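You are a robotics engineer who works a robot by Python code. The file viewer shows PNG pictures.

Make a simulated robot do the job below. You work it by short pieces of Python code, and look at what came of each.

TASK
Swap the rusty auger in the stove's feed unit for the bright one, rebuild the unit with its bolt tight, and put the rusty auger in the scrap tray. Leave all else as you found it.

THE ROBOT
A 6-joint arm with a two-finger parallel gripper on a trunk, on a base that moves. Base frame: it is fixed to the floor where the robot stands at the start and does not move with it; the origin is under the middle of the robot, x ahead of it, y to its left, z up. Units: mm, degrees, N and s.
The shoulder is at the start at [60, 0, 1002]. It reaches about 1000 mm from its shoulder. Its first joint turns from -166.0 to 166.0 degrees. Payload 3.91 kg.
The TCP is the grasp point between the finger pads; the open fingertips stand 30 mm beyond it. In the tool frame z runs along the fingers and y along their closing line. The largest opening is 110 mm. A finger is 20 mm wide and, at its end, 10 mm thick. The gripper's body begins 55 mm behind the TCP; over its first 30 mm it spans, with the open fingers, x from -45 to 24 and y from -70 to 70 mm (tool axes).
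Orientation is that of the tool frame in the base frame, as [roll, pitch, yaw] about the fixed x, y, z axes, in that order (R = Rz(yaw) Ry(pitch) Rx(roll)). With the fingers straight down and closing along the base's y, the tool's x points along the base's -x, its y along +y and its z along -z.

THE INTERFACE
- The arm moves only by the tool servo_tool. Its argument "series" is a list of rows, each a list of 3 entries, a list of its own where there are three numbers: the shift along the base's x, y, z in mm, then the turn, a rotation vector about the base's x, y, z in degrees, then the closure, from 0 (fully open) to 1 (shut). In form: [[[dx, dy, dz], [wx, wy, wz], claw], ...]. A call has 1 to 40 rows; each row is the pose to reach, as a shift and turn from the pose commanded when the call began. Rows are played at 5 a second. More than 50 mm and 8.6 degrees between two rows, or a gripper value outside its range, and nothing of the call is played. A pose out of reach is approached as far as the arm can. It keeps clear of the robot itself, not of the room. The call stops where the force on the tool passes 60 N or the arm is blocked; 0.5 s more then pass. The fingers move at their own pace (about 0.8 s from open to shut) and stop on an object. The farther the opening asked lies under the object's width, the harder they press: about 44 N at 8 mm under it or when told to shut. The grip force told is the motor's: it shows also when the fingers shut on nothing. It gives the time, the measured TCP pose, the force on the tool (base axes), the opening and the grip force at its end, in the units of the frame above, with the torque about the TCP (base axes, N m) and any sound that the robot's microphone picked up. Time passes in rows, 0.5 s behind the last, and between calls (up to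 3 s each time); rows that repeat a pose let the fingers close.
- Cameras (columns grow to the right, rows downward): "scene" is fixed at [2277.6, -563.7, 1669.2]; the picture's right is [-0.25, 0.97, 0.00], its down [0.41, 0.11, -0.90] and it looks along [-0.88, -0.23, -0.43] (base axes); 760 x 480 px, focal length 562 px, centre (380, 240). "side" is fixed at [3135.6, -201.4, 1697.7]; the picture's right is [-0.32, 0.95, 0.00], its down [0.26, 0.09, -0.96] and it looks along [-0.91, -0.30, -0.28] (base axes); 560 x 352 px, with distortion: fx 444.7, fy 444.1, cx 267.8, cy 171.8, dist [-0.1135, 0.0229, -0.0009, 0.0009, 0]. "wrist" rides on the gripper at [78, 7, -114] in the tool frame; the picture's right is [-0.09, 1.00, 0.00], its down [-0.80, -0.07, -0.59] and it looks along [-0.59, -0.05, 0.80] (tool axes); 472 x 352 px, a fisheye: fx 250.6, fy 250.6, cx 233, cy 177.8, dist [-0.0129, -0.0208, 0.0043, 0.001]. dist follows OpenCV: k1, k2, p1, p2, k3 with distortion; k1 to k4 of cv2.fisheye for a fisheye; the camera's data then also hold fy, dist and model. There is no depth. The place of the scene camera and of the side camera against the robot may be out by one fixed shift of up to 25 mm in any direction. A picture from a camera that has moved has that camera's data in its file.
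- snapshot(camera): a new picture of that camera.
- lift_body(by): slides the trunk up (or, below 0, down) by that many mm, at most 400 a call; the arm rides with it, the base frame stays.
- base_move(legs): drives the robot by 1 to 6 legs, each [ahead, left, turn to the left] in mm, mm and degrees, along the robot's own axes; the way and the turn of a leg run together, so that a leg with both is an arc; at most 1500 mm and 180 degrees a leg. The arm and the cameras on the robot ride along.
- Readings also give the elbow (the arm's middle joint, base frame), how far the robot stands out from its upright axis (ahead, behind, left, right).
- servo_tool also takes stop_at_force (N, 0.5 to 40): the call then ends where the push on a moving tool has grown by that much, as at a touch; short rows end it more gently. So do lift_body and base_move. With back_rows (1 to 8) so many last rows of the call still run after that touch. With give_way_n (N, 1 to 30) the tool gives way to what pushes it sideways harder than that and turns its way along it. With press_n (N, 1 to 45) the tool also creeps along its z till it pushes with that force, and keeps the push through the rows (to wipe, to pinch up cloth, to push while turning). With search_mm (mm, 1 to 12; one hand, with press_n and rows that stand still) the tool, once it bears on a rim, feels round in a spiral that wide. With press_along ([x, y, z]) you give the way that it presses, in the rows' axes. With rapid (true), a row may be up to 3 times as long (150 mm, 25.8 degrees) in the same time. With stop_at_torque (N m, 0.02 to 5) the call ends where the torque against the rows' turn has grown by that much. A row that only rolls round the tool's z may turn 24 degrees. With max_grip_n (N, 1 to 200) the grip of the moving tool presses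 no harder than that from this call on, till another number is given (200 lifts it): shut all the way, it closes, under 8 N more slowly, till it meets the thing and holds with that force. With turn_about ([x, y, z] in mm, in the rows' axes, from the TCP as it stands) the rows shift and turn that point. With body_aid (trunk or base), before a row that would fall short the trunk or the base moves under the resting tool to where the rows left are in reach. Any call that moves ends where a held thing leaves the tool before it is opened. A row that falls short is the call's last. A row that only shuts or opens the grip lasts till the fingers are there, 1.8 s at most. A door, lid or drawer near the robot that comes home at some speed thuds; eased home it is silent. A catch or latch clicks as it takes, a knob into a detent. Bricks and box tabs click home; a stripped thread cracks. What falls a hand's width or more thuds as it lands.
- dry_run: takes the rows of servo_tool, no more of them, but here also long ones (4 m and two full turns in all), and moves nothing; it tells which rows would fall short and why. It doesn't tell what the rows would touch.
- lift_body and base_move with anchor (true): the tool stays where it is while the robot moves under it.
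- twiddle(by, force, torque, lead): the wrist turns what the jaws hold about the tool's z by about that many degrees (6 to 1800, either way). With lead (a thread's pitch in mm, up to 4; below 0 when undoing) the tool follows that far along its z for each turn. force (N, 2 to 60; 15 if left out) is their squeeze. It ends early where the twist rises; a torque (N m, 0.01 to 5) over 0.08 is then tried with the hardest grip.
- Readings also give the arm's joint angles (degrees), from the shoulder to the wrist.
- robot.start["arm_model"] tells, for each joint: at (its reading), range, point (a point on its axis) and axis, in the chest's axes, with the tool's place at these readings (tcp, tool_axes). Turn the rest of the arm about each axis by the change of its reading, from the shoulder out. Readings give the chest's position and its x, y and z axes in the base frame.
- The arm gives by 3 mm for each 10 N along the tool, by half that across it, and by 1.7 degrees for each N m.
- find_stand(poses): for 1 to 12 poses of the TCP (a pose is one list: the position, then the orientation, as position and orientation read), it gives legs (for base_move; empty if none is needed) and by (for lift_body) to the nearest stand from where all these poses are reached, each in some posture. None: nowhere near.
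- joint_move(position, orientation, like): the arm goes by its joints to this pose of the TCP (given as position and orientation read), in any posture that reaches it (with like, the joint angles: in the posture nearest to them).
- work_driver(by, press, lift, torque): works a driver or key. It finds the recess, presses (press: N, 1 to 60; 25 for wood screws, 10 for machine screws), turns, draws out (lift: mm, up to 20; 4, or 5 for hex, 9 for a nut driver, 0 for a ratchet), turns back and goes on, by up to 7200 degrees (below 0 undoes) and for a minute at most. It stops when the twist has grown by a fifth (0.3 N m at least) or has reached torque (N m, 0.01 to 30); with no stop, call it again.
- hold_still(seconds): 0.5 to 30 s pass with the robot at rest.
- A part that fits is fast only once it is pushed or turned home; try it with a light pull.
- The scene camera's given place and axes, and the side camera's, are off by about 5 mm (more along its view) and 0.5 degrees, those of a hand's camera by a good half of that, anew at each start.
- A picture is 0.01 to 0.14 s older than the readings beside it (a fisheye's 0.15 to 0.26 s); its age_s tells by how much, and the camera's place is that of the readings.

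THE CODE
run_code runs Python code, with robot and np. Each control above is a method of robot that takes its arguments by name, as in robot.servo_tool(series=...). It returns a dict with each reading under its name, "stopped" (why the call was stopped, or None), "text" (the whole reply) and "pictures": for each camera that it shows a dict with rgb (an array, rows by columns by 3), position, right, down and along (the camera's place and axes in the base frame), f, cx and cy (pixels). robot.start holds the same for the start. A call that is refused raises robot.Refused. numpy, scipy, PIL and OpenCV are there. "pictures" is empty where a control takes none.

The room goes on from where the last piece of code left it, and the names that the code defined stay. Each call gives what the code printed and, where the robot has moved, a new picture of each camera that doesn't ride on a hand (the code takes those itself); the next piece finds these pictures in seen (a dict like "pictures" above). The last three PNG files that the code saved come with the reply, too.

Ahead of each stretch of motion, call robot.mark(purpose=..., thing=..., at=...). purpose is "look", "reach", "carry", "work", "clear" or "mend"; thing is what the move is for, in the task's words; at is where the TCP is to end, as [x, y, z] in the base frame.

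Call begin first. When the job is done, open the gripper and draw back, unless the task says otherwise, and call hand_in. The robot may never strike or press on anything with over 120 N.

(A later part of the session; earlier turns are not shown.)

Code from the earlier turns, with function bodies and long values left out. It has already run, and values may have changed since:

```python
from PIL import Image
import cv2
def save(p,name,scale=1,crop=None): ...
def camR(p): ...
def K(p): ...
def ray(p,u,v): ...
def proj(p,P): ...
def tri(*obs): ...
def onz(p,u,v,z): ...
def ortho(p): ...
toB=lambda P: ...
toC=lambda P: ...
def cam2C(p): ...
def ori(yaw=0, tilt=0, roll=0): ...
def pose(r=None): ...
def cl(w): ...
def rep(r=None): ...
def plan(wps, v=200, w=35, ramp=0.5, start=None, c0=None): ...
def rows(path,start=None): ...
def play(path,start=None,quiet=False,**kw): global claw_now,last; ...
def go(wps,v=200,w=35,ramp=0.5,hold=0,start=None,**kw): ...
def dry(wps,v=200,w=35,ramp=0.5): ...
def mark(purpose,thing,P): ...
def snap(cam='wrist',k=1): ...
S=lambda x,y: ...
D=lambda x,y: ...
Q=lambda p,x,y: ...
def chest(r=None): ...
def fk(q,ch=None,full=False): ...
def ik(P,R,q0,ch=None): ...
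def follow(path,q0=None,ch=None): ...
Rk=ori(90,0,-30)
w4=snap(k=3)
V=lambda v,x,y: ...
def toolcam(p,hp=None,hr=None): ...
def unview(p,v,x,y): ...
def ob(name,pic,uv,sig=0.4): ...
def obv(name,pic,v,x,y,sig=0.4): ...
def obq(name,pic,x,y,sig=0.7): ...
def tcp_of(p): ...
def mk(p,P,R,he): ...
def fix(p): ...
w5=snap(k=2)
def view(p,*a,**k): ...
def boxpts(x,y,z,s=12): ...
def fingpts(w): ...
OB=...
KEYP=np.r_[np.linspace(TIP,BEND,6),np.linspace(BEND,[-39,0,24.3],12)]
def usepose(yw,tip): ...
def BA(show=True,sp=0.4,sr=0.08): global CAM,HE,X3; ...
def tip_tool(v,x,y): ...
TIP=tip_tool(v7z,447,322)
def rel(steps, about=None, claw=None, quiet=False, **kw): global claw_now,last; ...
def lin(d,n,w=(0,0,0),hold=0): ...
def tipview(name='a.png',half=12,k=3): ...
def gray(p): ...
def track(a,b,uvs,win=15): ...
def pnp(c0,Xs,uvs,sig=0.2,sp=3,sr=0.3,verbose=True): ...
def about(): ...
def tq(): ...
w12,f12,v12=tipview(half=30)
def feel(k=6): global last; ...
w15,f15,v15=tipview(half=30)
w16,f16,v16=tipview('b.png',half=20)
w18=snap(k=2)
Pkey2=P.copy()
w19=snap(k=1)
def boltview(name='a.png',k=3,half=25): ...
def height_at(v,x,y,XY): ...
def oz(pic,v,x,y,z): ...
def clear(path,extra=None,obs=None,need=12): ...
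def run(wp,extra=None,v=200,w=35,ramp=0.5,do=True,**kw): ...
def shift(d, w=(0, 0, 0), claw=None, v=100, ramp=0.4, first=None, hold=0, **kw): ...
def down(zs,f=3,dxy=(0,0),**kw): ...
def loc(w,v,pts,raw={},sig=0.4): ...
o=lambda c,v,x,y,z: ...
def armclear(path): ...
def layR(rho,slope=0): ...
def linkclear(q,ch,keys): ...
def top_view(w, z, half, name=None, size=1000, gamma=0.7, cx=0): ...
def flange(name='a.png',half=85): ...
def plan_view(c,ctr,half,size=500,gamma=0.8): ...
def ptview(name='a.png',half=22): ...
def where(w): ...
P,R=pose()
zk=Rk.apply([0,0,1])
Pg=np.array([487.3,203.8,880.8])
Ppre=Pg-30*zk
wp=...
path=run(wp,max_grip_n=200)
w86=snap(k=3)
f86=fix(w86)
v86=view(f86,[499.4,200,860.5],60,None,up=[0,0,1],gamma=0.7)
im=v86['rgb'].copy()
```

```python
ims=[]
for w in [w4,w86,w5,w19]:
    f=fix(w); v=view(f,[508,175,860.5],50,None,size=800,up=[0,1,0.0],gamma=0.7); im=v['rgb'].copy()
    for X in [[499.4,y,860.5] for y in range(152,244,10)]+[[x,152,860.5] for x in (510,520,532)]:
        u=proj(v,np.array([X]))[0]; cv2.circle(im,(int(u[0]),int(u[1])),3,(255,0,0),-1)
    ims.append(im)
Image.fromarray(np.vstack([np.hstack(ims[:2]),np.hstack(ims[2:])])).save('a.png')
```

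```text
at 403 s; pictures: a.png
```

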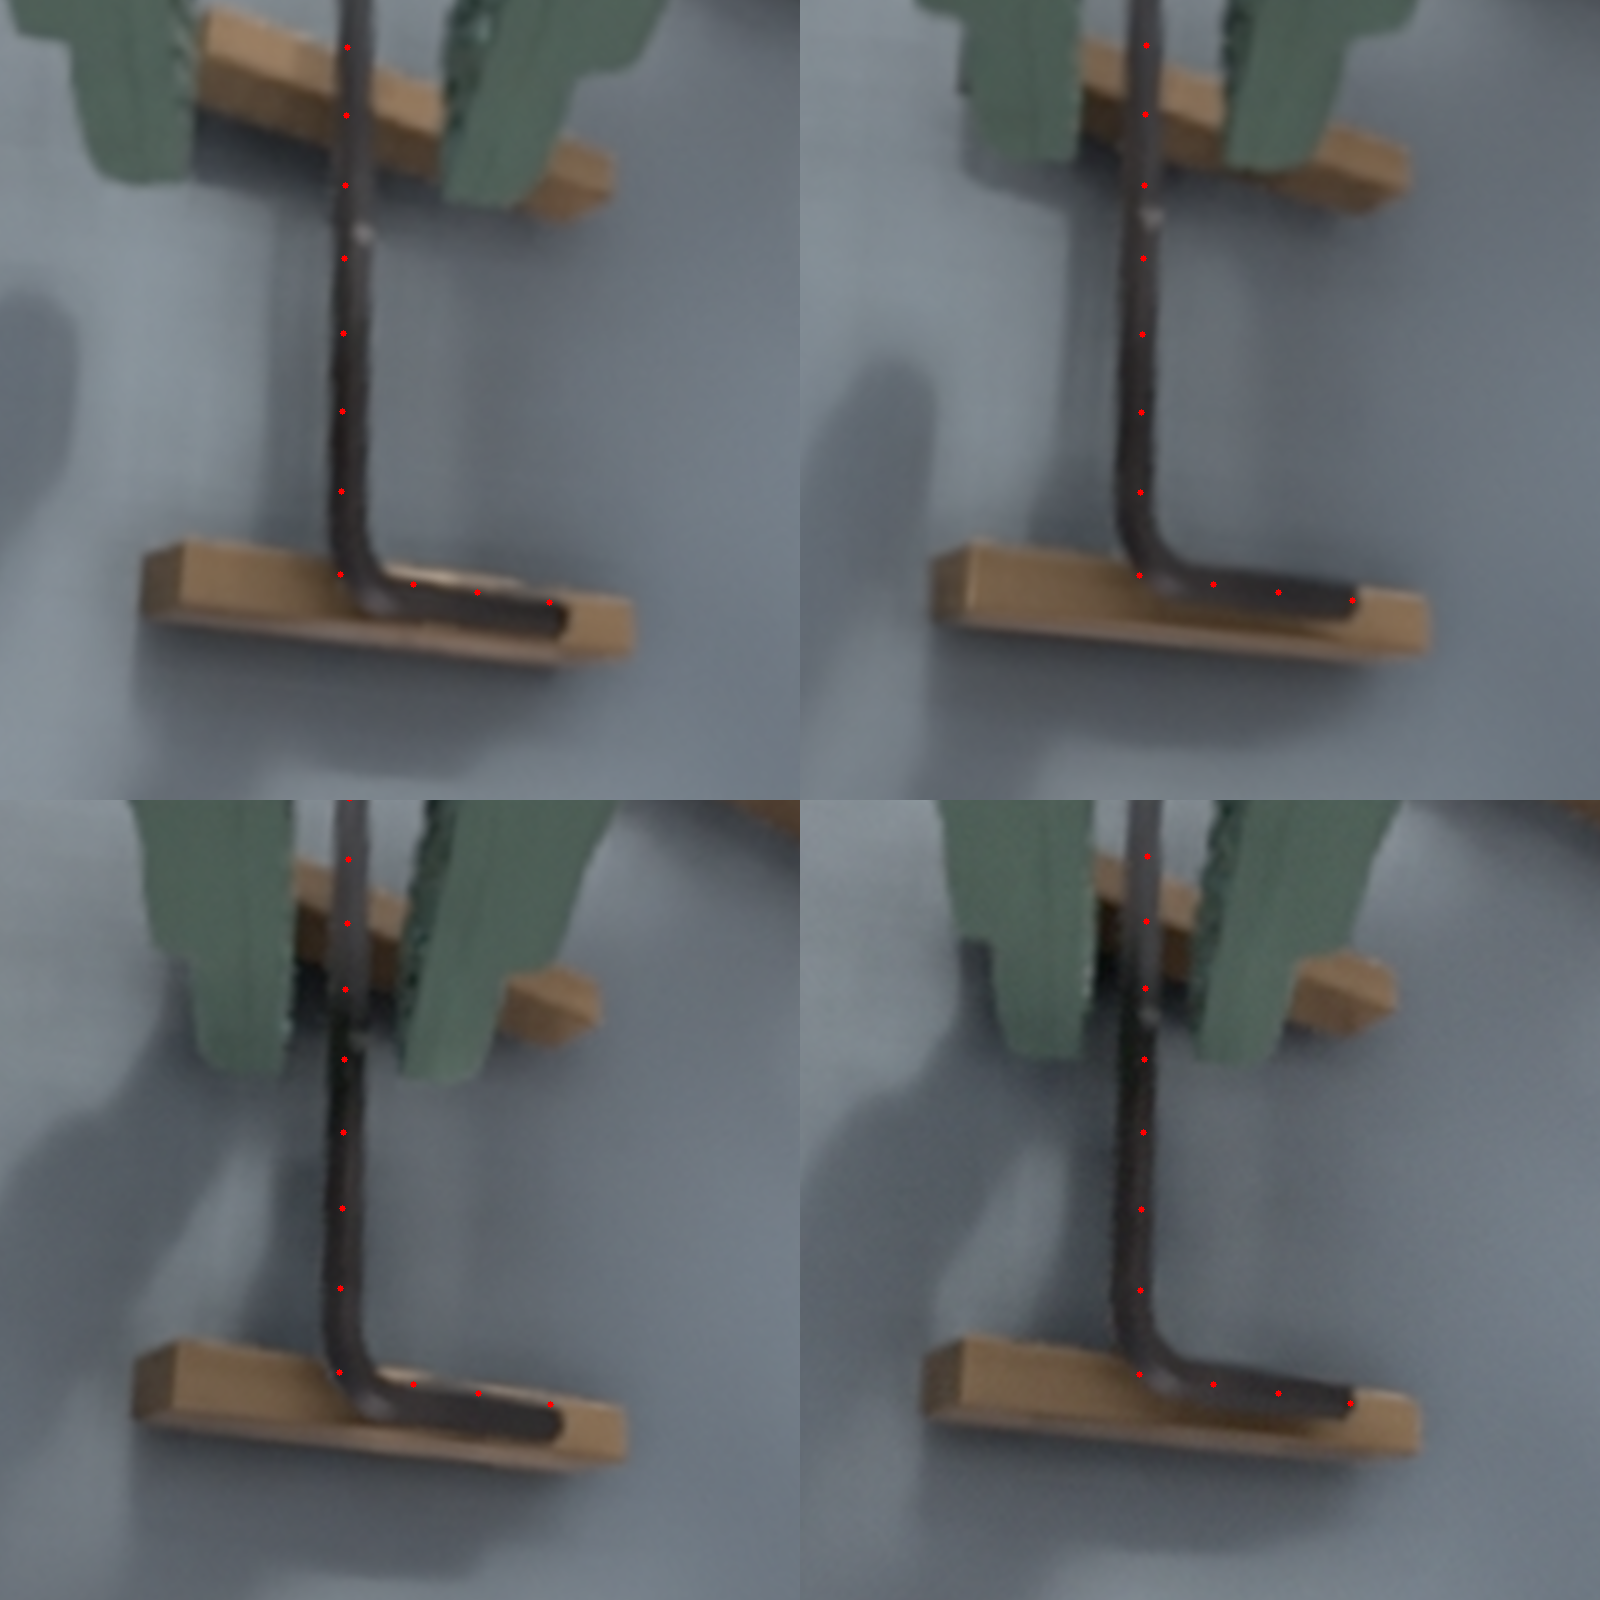

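```python
rel(lin([15.4,0.7,-26.6],6),stop_at_force=5)
w87=snap(k=2); f87=fix(w87); print(f87['T'][0])
ims=[]
for w in [w87,w19]:
    f=fix(w); P,R=f['T']; v=view(f,P+R.apply([20,-8,24]),45,None,size=800,up=R.apply([-1,0,0]),gamma=0.7); ims.append(v['rgb'])
Image.fromarray(np.hstack(ims)).save('a.png')
```

```text
t 405.3 P [486.99 205.65 880.1 ] yaw 89.88 tilt 0.23 roll -30.00 F [ 1.17  0.35 -0.2 ] M [-0.   -0.04 -0.02] w 15.2 g 0.0 J [21.8, 27.6, 0.0, 109.1, 36.1, 18.6, -143.9] stop stopped in row 6: the force on the tool changed by as much as was asked; the commanded pose now lies on the row's line, as far along as the tool got
   | joints allow a turn about the tool's z of: [310.0, -30.0]
   | stopped in row 6: the force on the tool changed by as much as was asked; the commanded pose now lies on the row's line, as far along as the tool got
[486.81 204.9  880.79]
at 405 s; pictures: scene, side, a.png
```

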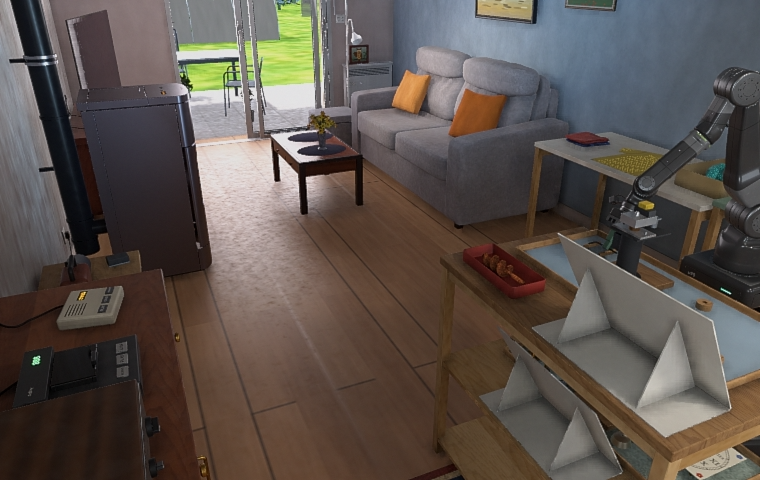

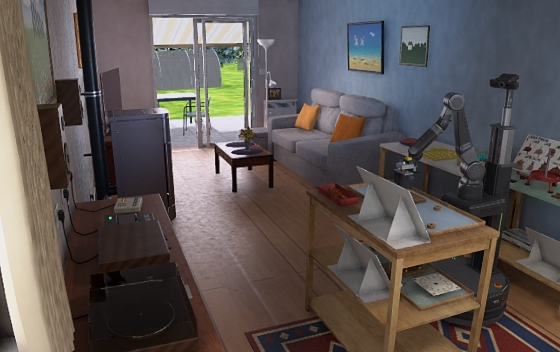

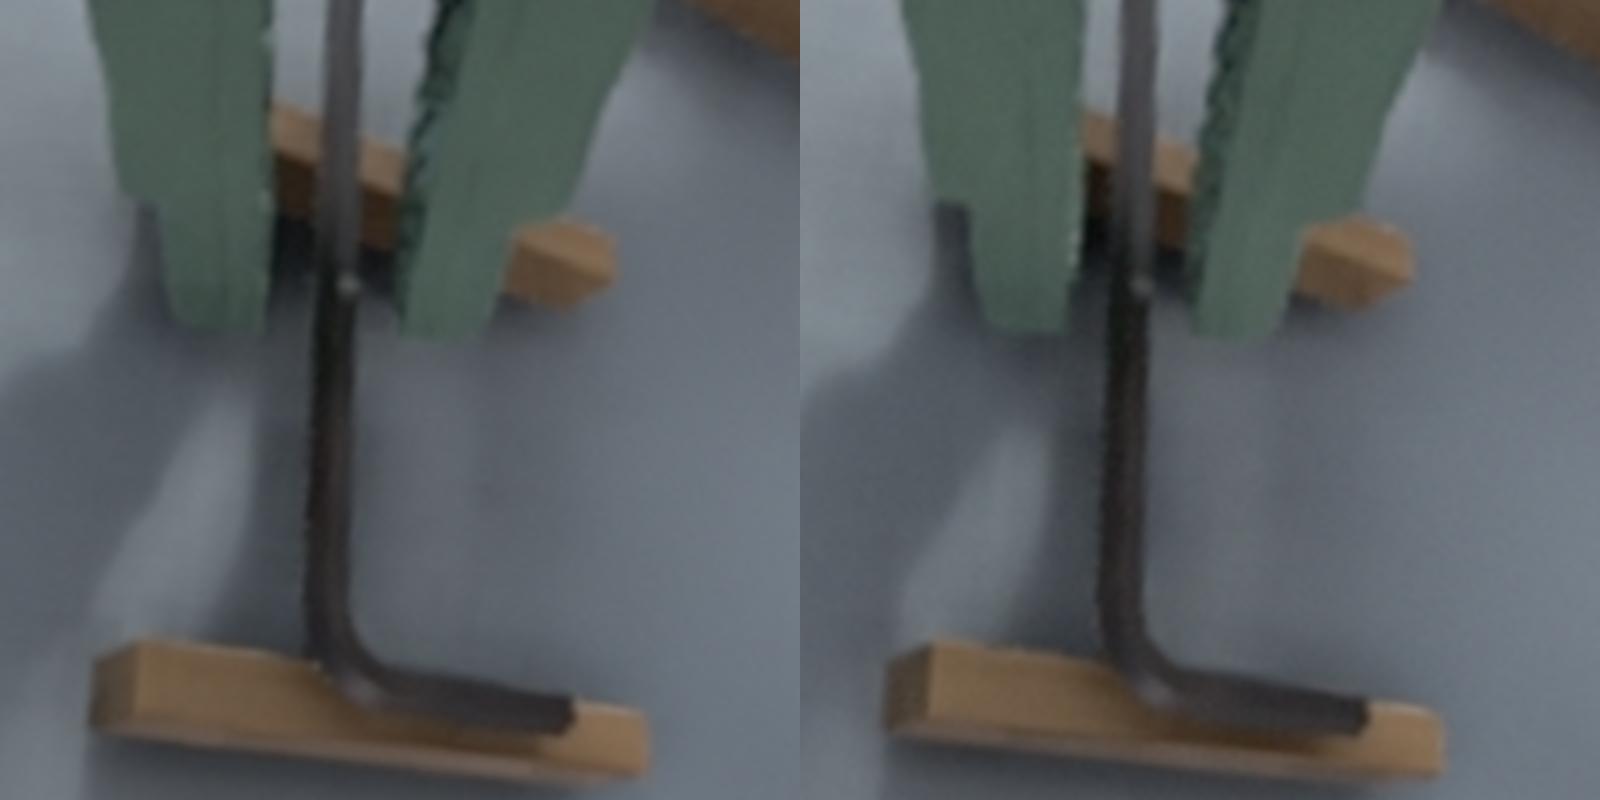

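```python
rel([([0,-0.6,0.2],[0,0,0])]*5,claw=1.0,max_grip_n=200)
w88=snap(k=2); f88=fix(w88); print(f88['T'][0])
ims=[]
for w in [w88,w18]:
    f=fix(w); P,R=f['T']; v=view(f,P+R.apply([20,-8,24]),45,None,size=800,up=R.apply([-1,0,0]),gamma=0.7); ims.append(v['rgb'])
Image.fromarray(np.hstack(ims)).save('a.png')
```

```text
t 406.9 P [487.   205.51 880.1 ] yaw 89.88 tilt 0.23 roll -30.00 F [ 0.55 -0.44 -0.4 ] M [ 0.02 -0.01  0.01] w 3.9 g 44.3 J [21.8, 27.6, 0.0, 109.0, 36.0, 18.7, -143.8] stop None
   | mean force: [-0.1, 0.11, -0.22]
   | joints allow a turn about the tool's z of: [310.0, -30.0]
[486.83 204.75 880.79]
at 407 s; pictures: scene, side, a.png
```

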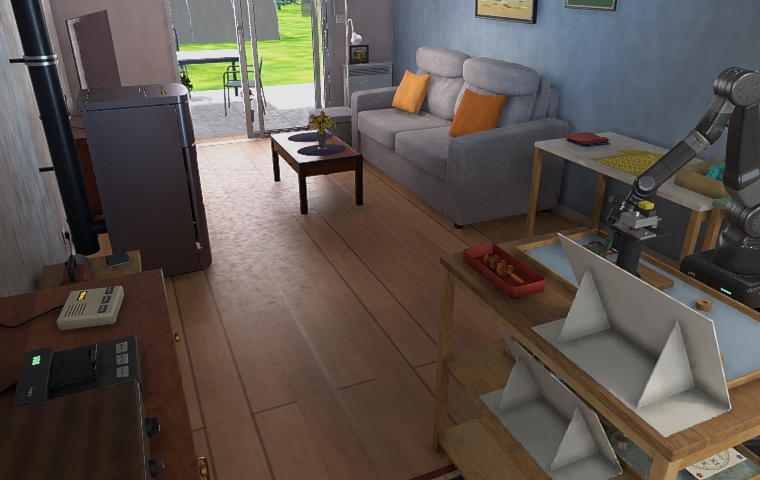

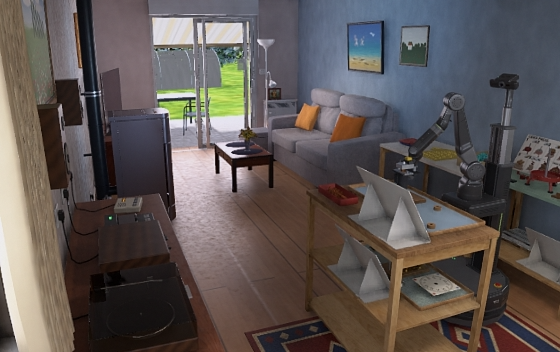

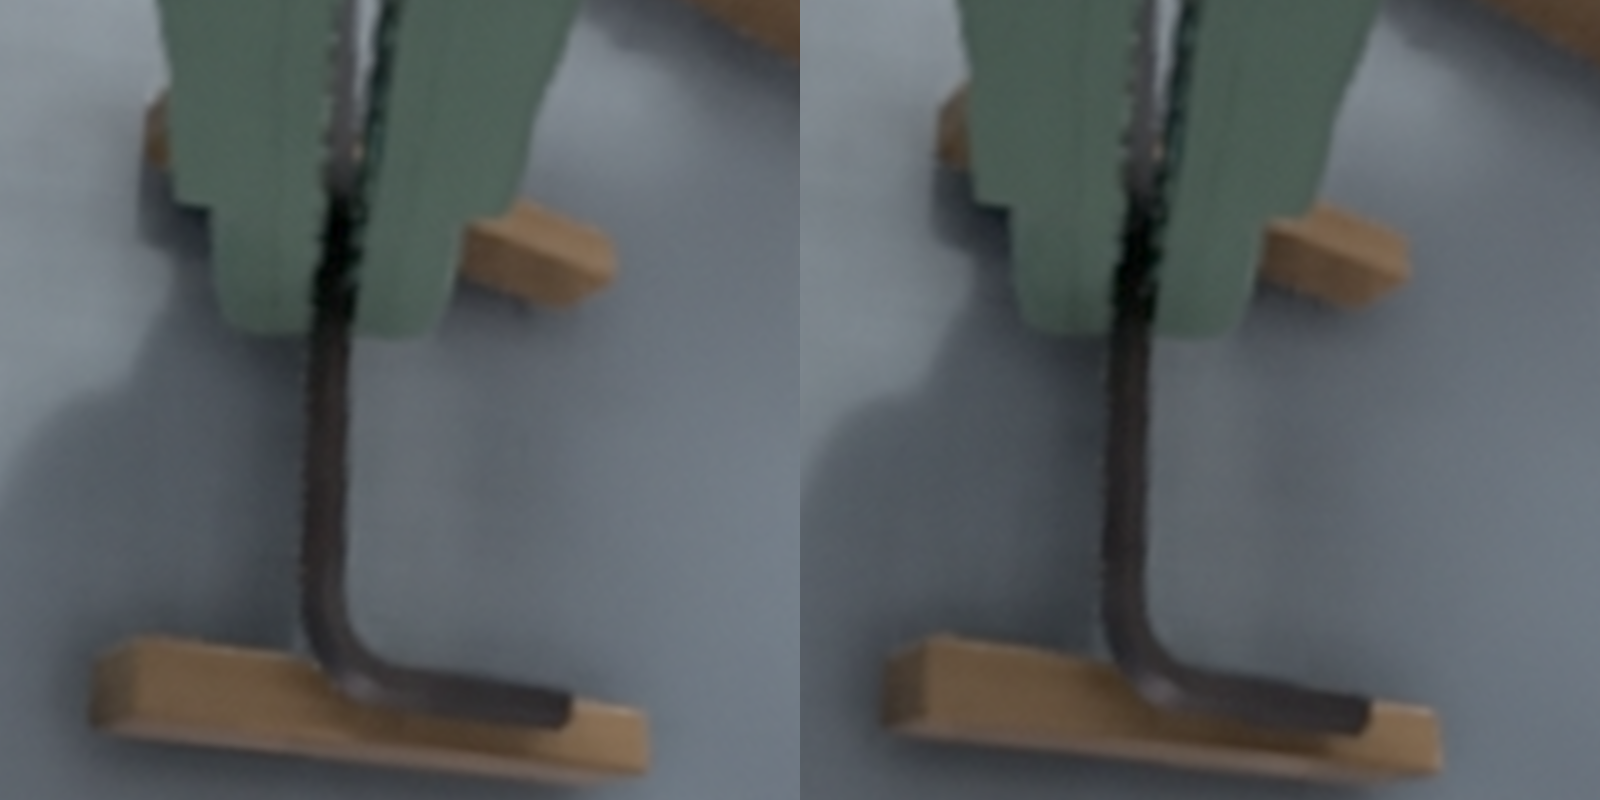

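```python
Pkey3=pose()[0].copy(); Tkey3=f88['T']
P,R=pose()
for yw in (140,148):
    Pu,Ru=usepose(yw,[523.7,372.3,1053])
    Pm,Rm=usepose(80,[505,345,1095])
    print(yw,Pu,Pm)
    wp=[(P+[-3,-1,45],R,1.0,120),([470,250,1130],ori(115,0,12),1.0),(Pm,Rm,1.0),(Pu+[-2,0,14],Ru,1.0),(Pu,Ru,1.0,40)]
    try:
        path=run(wp,extra=KEYP,do=False); armclear(path)
        sweep=path+[usepose(y,[523.7,372.3,1042])+(1.0,) for y in np.arange(yw,64,-6)]
        clear(sweep,KEYP); armclear(sweep); Qs=follow(sweep); print(Qs[len(path)-1:].round(0)[::2])
    except Exception as e: print('ERR',e)
```

```text
140 [ 474.47  346.37 1097.54] [ 457.93  374.67 1139.54]
32 rows; clearance (body,fingers,held): {'flange': [(69, 4), (52, 31), (31, 31)], 'bolt': [(91, 31), (39, 31), (12, 31)], 'board': [(83, 0), (70, 0), (42, 0)], 'table': [(57, 0), (8, 0), (18, 0)], 'rim': [(37, 0), (58, 0), (88, 0)], 'motor': [(52, 16), (51, 31), (31, 31)], 'gear': [(77, 17), (54, 31), (25, 31)]}
J min [ -31.    1.    0.   80.  -80.   19. -156.    0.] max [  22.   27.    0.  125.   37.  106. -117.    0.]
arm links: {'flange': 80}
45 rows; clearance (body,fingers,held): {'flange': [(62, 41), (41, 32), (20, 32)], 'bolt': [(84, 37), (31, 32), (1, 32)], 'board': [(83, 0), (70, 0), (42, 0)], 'table': [(57, 0), (8, 0), (18, 0)], 'rim': [(37, 0), (58, 0), (88, 0)], 'motor': [(52, 16), (51, 31), (31, 40)], 'gear': [(68, 44), (50, 32), (25, 40)]}
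arm links: {'flange': 80}
[[ -21.    2.    0.  125.  -80.   50. -153.    0.]
 [ -25.    5.    0.  124.  -76.   57. -149.    0.]
 [ -30.   10.    0.  119.  -67.   70. -145.    0.]
 [ -33.   15.    0.  112.  -59.   81. -141.    0.]
 [ -33.   20.    0.  105.  -51.   90. -137.    0.]
 [ -33.   25.    0.   97.  -45.   99. -133.    0.]
 [ -31.   30.    0.   90.  -38.  107. -129.    0.]]
148 [ 478.56  339.77 1097.54] [ 457.93  374.67 1139.54]
34 rows; clearance (body,fingers,held): {'flange': [(70, 4), (51, 33), (31, 33)], 'bolt': [(91, 18), (39, 33), (12, 33)], 'board': [(83, 0), (70, 0), (42, 0)], 'table': [(57, 0), (7, 0), (18, 0)], 'rim': [(37, 0), (58, 0), (88, 1)], 'motor': [(52, 17), (46, 33), (30, 27)], 'gear': [(78, 17), (50, 33), (26, 33)]}
J min [ -31.   -1.    0.   80.  -88.   19. -159.    0.] max [  22.   27.    0.  128.   37.  106. -117.    0.]
arm links: {'flange': 80}
48 rows; clearance (body,fingers,held): {'flange': [(62, 44), (40, 34), (20, 34)], 'bolt': [(84, 40), (31, 36), (1, 34)], 'board': [(83, 0), (70, 0), (42, 0)], 'table': [(57, 0), (7, 0), (18, 0)], 'rim': [(37, 0), (58, 0), (88, 1)], 'motor': [(52, 17), (46, 34), (30, 27)], 'gear': [(69, 47), (46, 34), (25, 43)]}
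arm links: {'flange': 80}
[[ -14.   -0.    0.  128.  -88.   38. -155.    0.]
 [ -19.    3.    0.  127.  -84.   46. -151.    0.]
 [ -27.    7.    0.  123.  -73.   62. -148.    0.]
 [ -31.   12.    0.  117.  -64.   74. -144.    0.]
 [ -33.   17.    0.  110.  -56.   84. -140.    0.]
 [ -33.   22.    0.  103.  -49.   93. -136.    0.]
 [ -32.   27.    0.   95.  -43.  102. -132.    0.]
 [ -30.   31.    0.   87.  -36.  110. -127.    0.]]
at 407 s; pictures: scene, side
```

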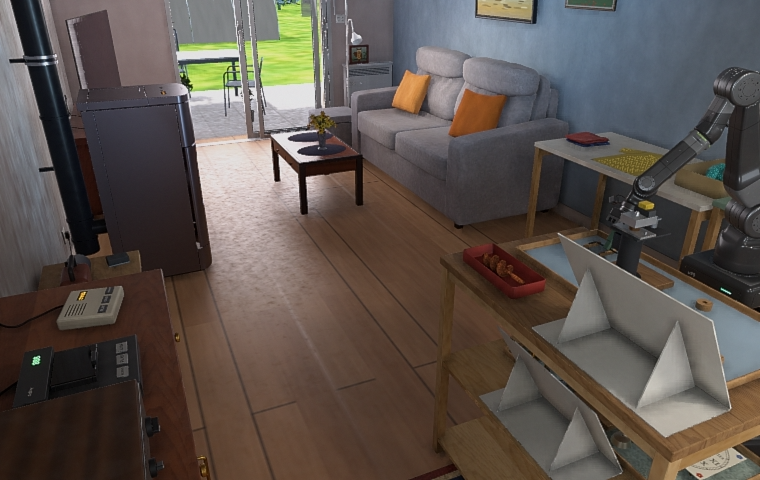

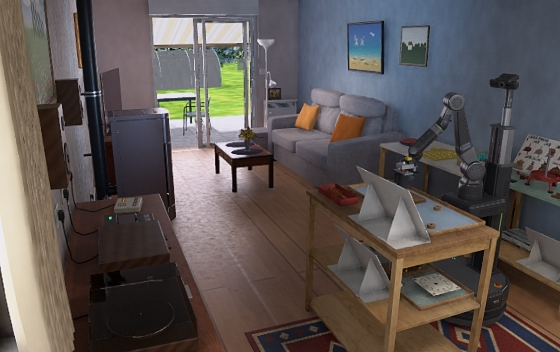

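```python
Pu,Ru=usepose(140,[523.7,372.3,1052]); Pm,Rm=usepose(85,[508,330,1092])
wp=[(P+[-3,-1.5,45],R,1.0,120),([470,250,1130],ori(115,0,12),1.0),(Pm,Rm,1.0),(Pu+[-2,0,14],Ru,1.0),(Pu,Ru,1.0,40)]
mark('carry','hex key',Pu)
path=run(wp,extra=KEYP); tq()
w89,f89,v89=tipview('a.png',half=22); print(f89['T'][0]+f89['T'][1].apply(TIP))
ims=[]
for w in [w12,w15,w16,w89]:
    f=fix(w); P_,R_=f['T']; ims.append(view(f,P_+R_.apply(TIP),22,None,size=700,up=[0,0,1],gamma=0.6,gain=1.5)['rgb'])
Image.fromarray(np.vstack([np.hstack(ims[:2]),np.hstack(ims[2:])])).save('a.png')
```

```text
32 rows; clearance (body,fingers,held): {'flange': [(70, 4), (51, 31), (30, 31)], 'bolt': [(84, 19), (38, 31), (11, 31)], 'board': [(83, 0), (71, 0), (42, 0)], 'table': [(57, 0), (8, 0), (18, 0)], 'rim': [(37, 0), (58, 0), (88, 0)], 'motor': [(53, 16), (51, 31), (31, 31)], 'gear': [(76, 18), (53, 31), (25, 31)]}
J min [ -30.    2.    0.   80.  -80.   19. -156.    0.] max [  22.   27.    0.  126.   37.  101. -117.    0.]
t 414.2 P [ 472.86  342.75 1096.5 ] yaw -129.55 tilt 0.40 roll 60.00 F [-0.28 -0.03 -0.3 ] M [-0.01  0.01 -0.01] w 3.9 g 44.4 J [-20.2, 2.1, 0.0, 125.5, -79.8, 49.6, -154.6] stop None
   | joints allow a turn about the tool's z of: [320.0, -10.0]
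   torque at tip [ 0.   -0.02 -0.02] tip [ 521.95  368.65 1051.78]
[ 522.39  368.51 1051.9 ]
at 414 s; pictures: scene, side, a.png
```

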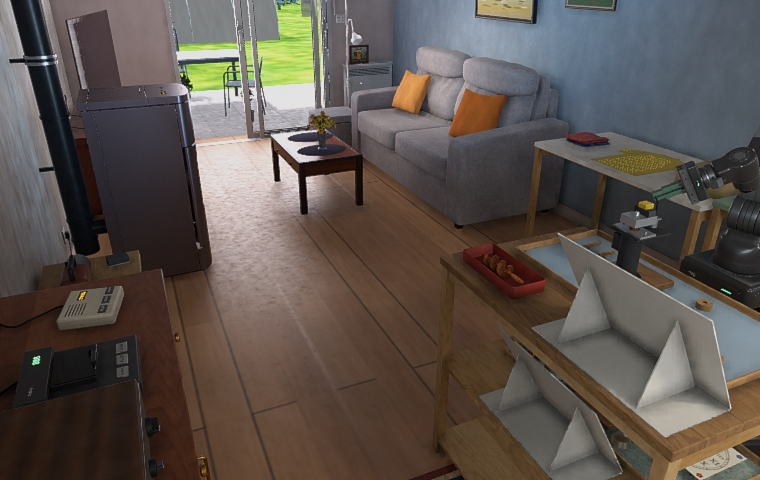

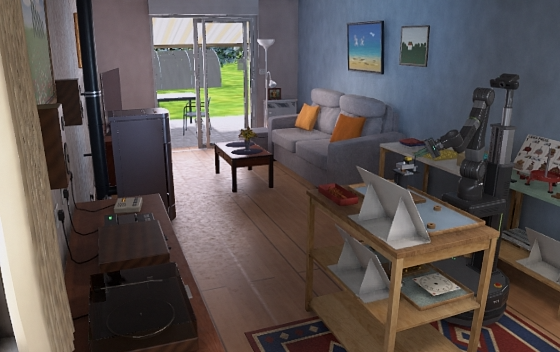

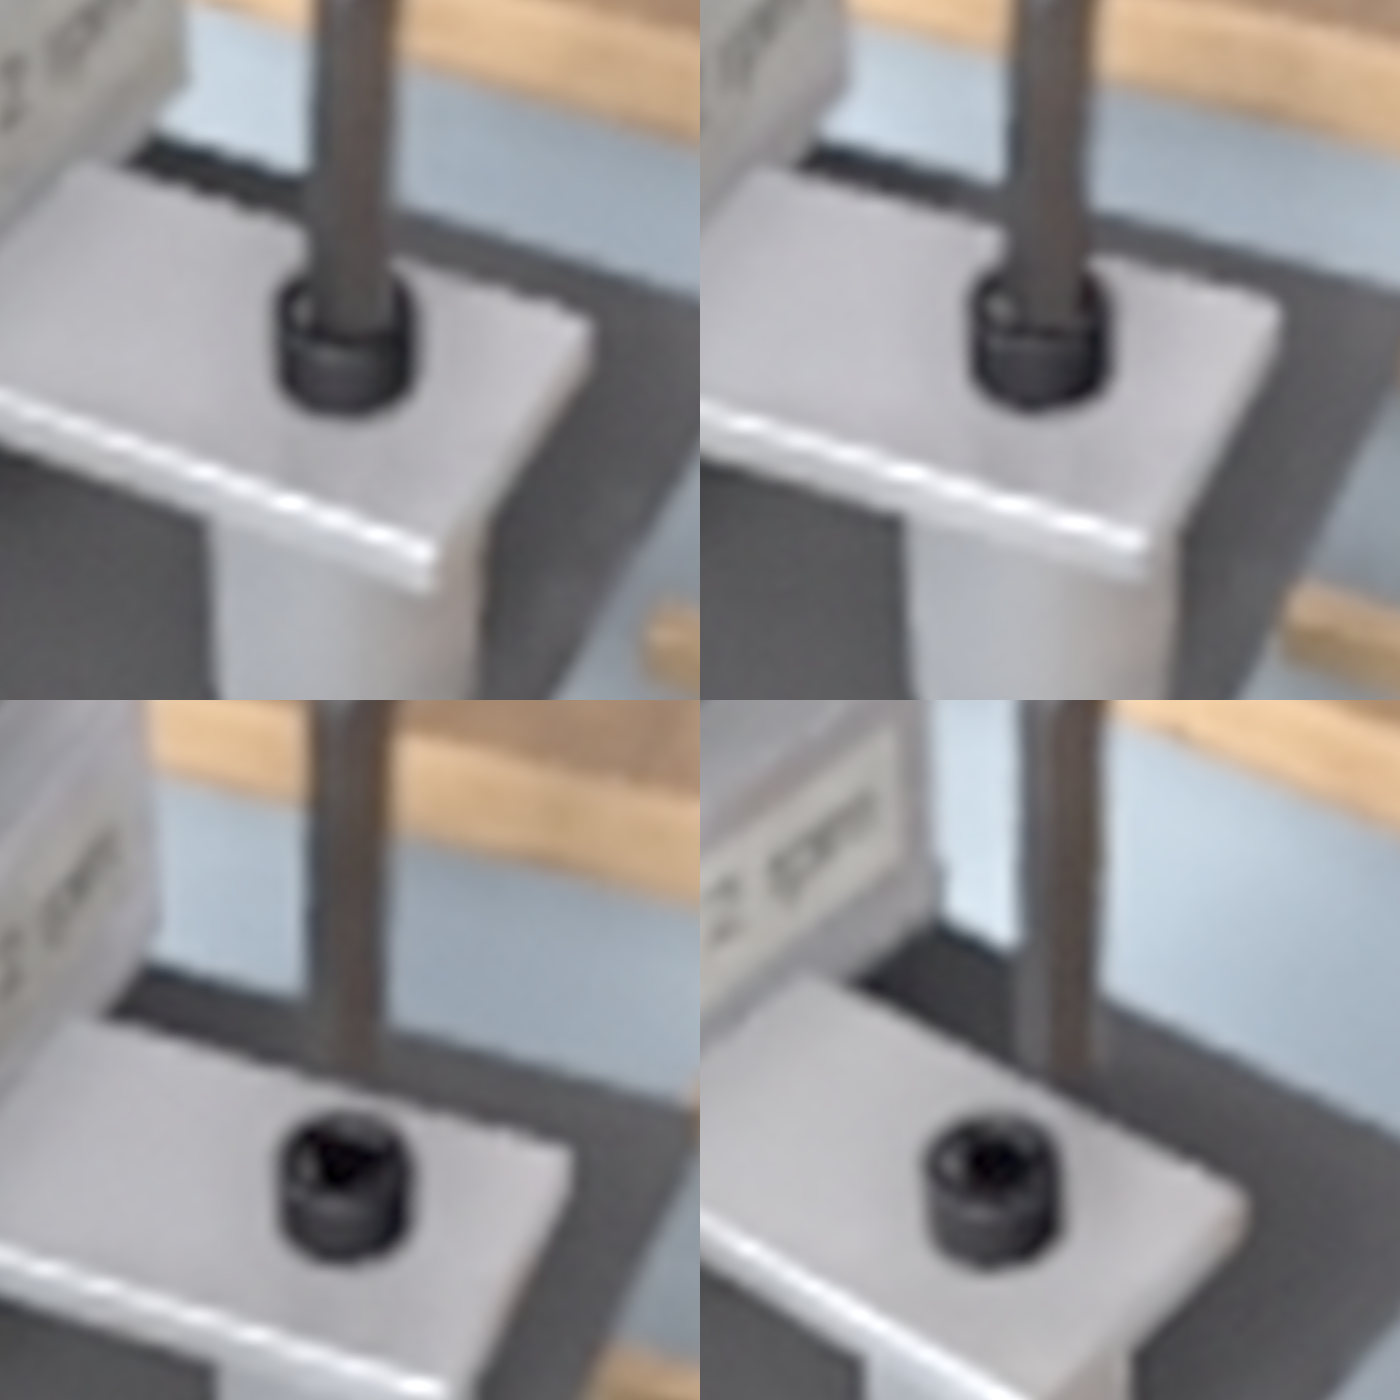

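```python
def hit(v,u,z):
    d=v['along']+(u[0]-v['cx'])/v['f']*v['right']+(u[1]-v['cy'])/v['f']*v['down']; return v['position']+d*(z-v['position'][2])/d[2]
for w,u in [(w12,(346,304)),(w15,(340,300)),(w16,(346,456)),(w89,(293,457))]:
    f=fix(w); P_,R_=f['T']; T_=P_+R_.apply(TIP); v=view(f,T_,22,None,size=700,up=[0,0,1])
    print('socket',hit(v,u,1045),'tip',T_,'diff',hit(v,u,1045)-T_,'right',v['right'],'along',v['along'])
ims=[]
for w in [w16,w89]:
    f=fix(w); P_,R_=f['T']; ims.append(view(f,P_+R_.apply(TIP),12,None,size=800,up=[0,0,1],gamma=0.6,gain=2.2)['rgb'])
Image.fromarray(np.hstack(ims)).save('a.png')
```

```text
socket [ 524.08  372.12 1045.  ] tip [ 523.84  372.04 1041.25] diff [0.24 0.08 3.75] right [-0.89 -0.46  0.  ] along [ 0.34 -0.67 -0.66]
socket [ 523.45  372.83 1045.  ] tip [ 522.89  372.57 1040.88] diff [0.56 0.26 4.12] right [-0.92 -0.39  0.  ] along [ 0.29 -0.69 -0.66]
socket [ 524.55  373.82 1045.  ] tip [ 524.26  373.82 1054.33] diff [ 0.28 -0.   -9.33] right [-0.92 -0.38  0.  ] along [ 0.29 -0.69 -0.66]
socket [ 523.82  372.71 1045.  ] tip [ 522.39  368.51 1051.9 ] diff [ 1.43  4.2  -6.9 ] right [-0.8  -0.59  0.  ] along [ 0.44 -0.6  -0.66]
at 414 s; pictures: a.png
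```

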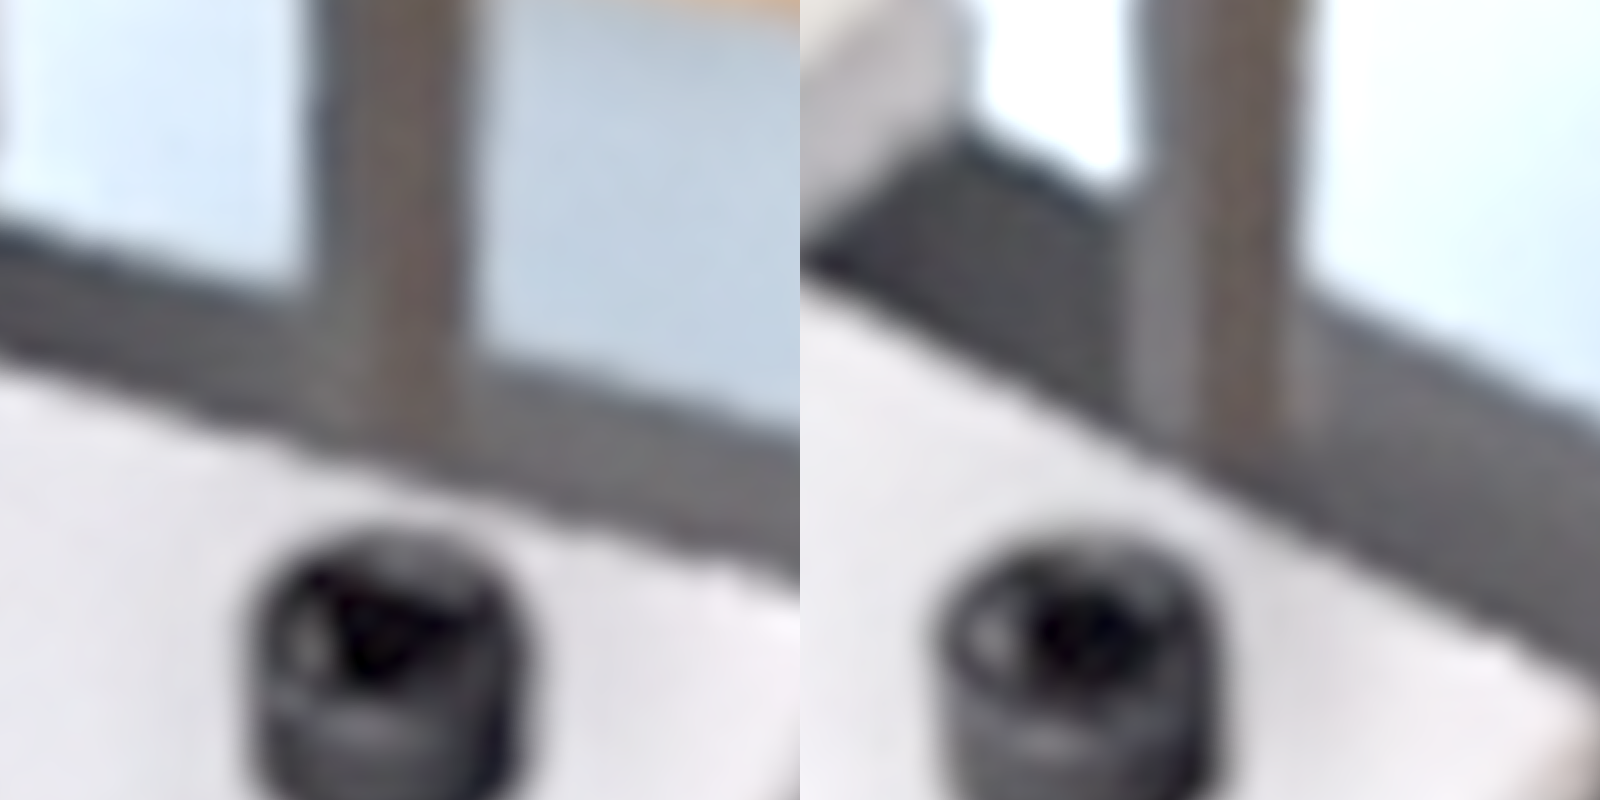

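```python
TIP0=TIP.copy(); TIP=TIP+f89['T'][1].inv().apply(0.3*np.array([-0.8,-0.59,0]))
mark('work','bolt',usepose(140,[523.8,372.7,1042])[0])
rel([([1.2,3.2,-1.5],[0,0,0]),([1.65,4.35,-4.3],[0,0,0])]); tq()
w90,f90,v90=tipview('a.png',half=12); print(f90['T'][0]+f90['T'][1].apply(TIP))
def ring(v,f,name='a.png'):
    T_=f['T'][0]+f['T'][1].apply(TIP); im=v['rgb'].copy()
    a=np.linspace(0,2*np.pi,40)
    for z,r,c in [(1045,4.25,(255,0,0)),(1040,4.25,(255,255,0)),(T_[2],2.2,(0,255,0))]:
        for u in proj(v,np.c_[T_[0]+r*np.cos(a),T_[1]+r*np.sin(a),a*0+z]): cv2.circle(im,(int(u[0]),int(u[1])),2,c,-1)
    Image.fromarray(im).save(name)
ring(v90,f90)
```

```text
t 415.0 P [ 477.12  349.71 1094.7 ] yaw -129.55 tilt 0.40 roll 60.00 F [-0.47 -0.91 -0.9 ] M [ 0.03 -0.01  0.  ] w 3.9 g 44.0 J [-21.1, 2.9, 0.0, 125.4, -80.1, 50.1, -153.5] stop None
   | joints allow a turn about the tool's z of: [320.0, -10.0]
   torque at tip [ 0.09 -0.08  0.03] tip [ 525.97  375.43 1049.98]
[ 524.87  374.73 1049.48]
at 415 s; pictures: scene, side, a.png
```

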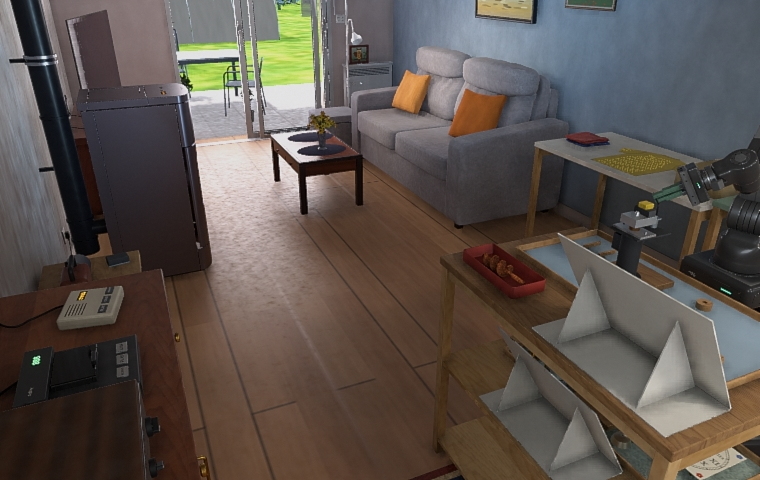

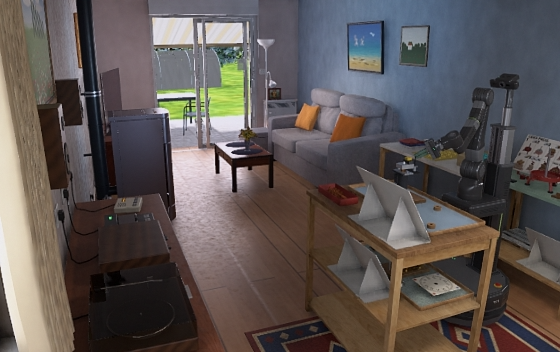

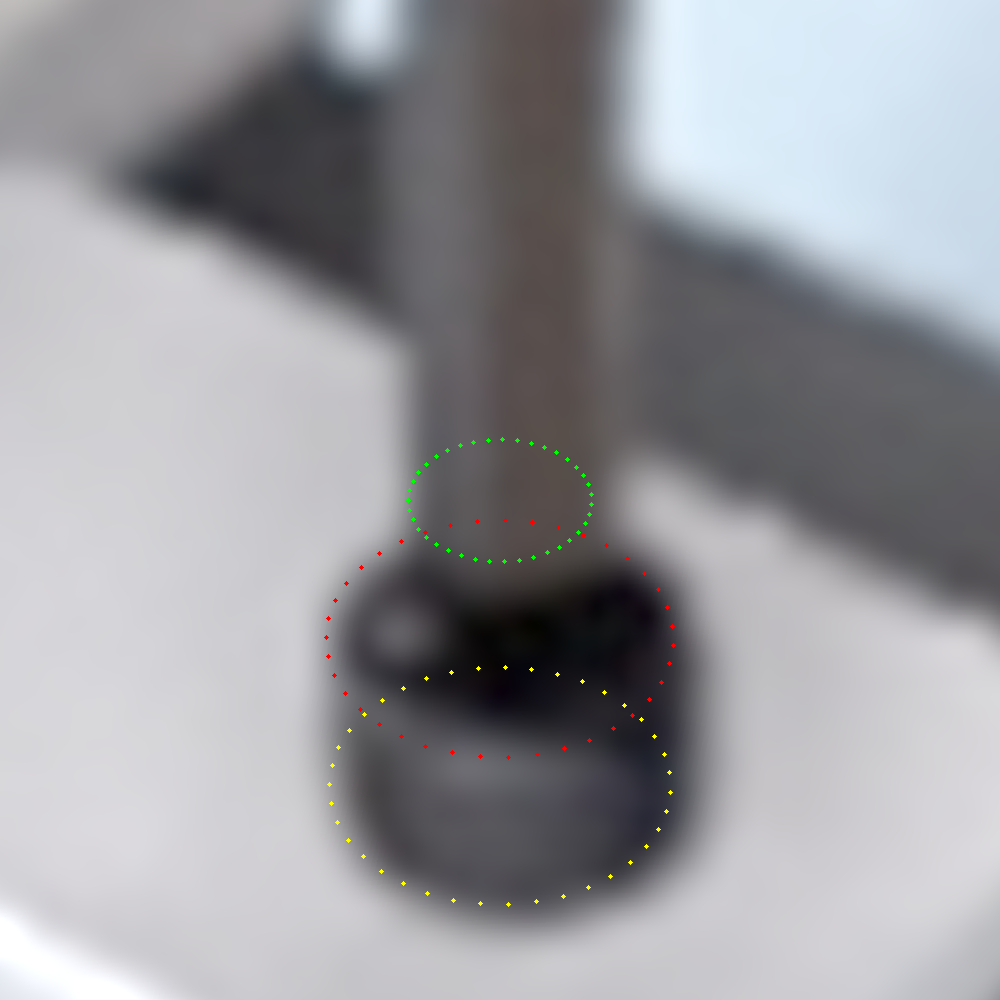

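```python
down([1.5,3,4,5,6,7,8,9,10],f=3); tq()
w91,f91,v91=tipview('a.png',half=12); print(f91['T'][0]+f91['T'][1].apply(TIP)); ring(v91,f91)
```

```text
t 416.4 P [ 476.58  349.5  1090.5 ] yaw -129.55 tilt 0.40 roll 60.00 F [ 0.62  0.14 -0.1 ] M [0.03 0.02 0.  ] w 3.9 g 44.0 J [-21.1, 3.3, 0.0, 125.7, -80.6, 50.0, -152.6] stop stopped in row 5: the force on the tool changed by as much as was asked; the commanded pose now lies on the row's line, as far along as the tool got
   | joints allow a turn about the tool's z of: [320.0, -20.0]
   | stopped in row 5: the force on the tool changed by as much as was asked; the commanded pose now lies on the row's line, as far along as the tool got
   torque at tip [0.02 0.04 0.01] tip [ 525.42  375.23 1045.78]
[ 524.56  375.07 1045.54]
at 416 s; pictures: scene, side, a.png
```

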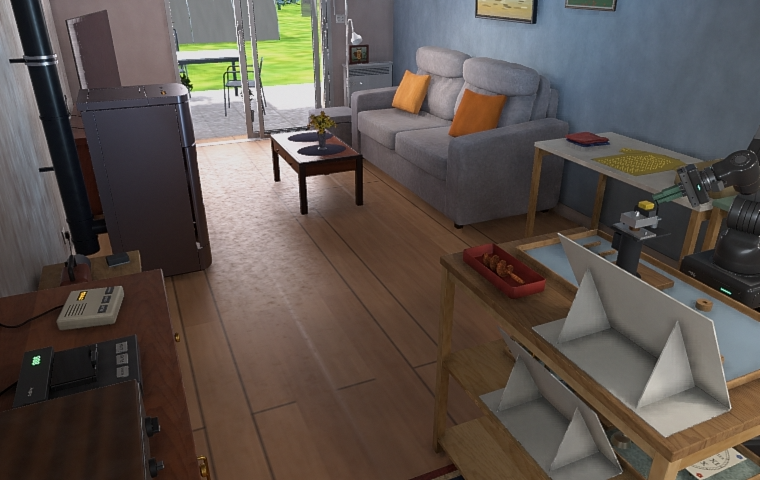

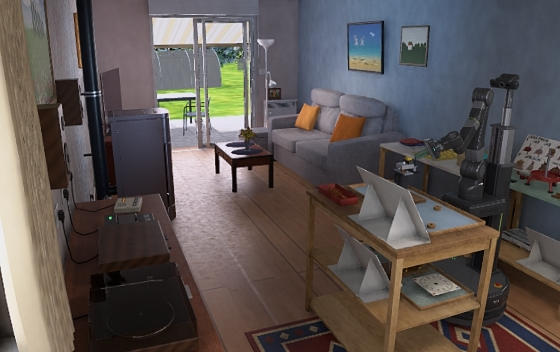

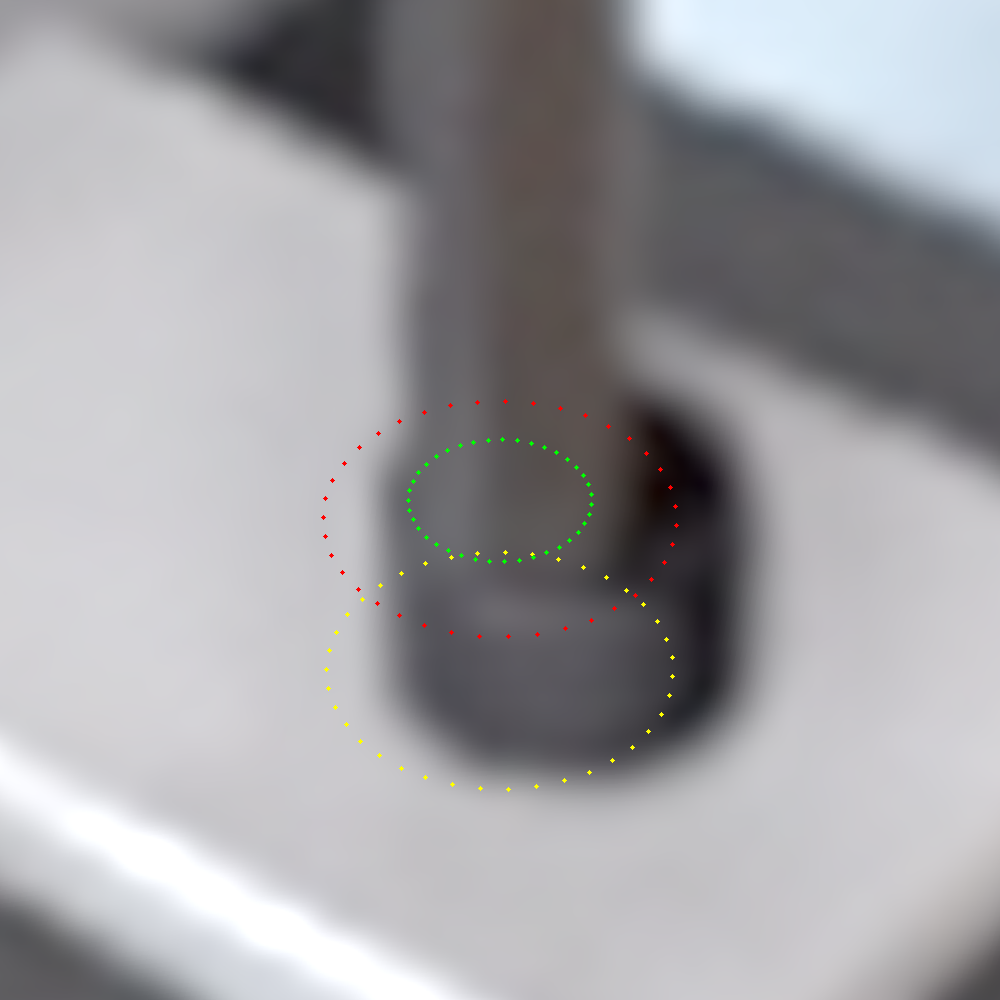

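```python
d=np.array([-0.45,-1.4,0])
rel([(d,[0,0,0])]+[(d,[0,0,-2.5*i]) for i in range(1,11)],about=about(),press_n=4,press_along=[0,0,-1],stop_at_torque=0.2); tq()
w92,f92,v92=tipview('a.png',half=12); print(f92['T'][0]+f92['T'][1].apply(TIP)); ring(v92,f92)
```

```text
t 420.1 P [ 468.4   368.78 1087.5 ] yaw -154.25 tilt 0.40 roll 60.10 F [-4.46 -3.99  2.8 ] M [-0.2   0.02  0.08] w 4.0 g 44.0 J [-31.8, 13.2, 0.0, 115.1, -62.4, 76.5, -143.5] stop None
   | joints allow a turn about the tool's z of: [310.0, -20.0]
   torque at tip [-0.03 -0.02  0.29] tip [ 523.56  371.67 1042.82]
[ 523.1   371.62 1042.95]
at 420 s; pictures: scene, side, a.png
```

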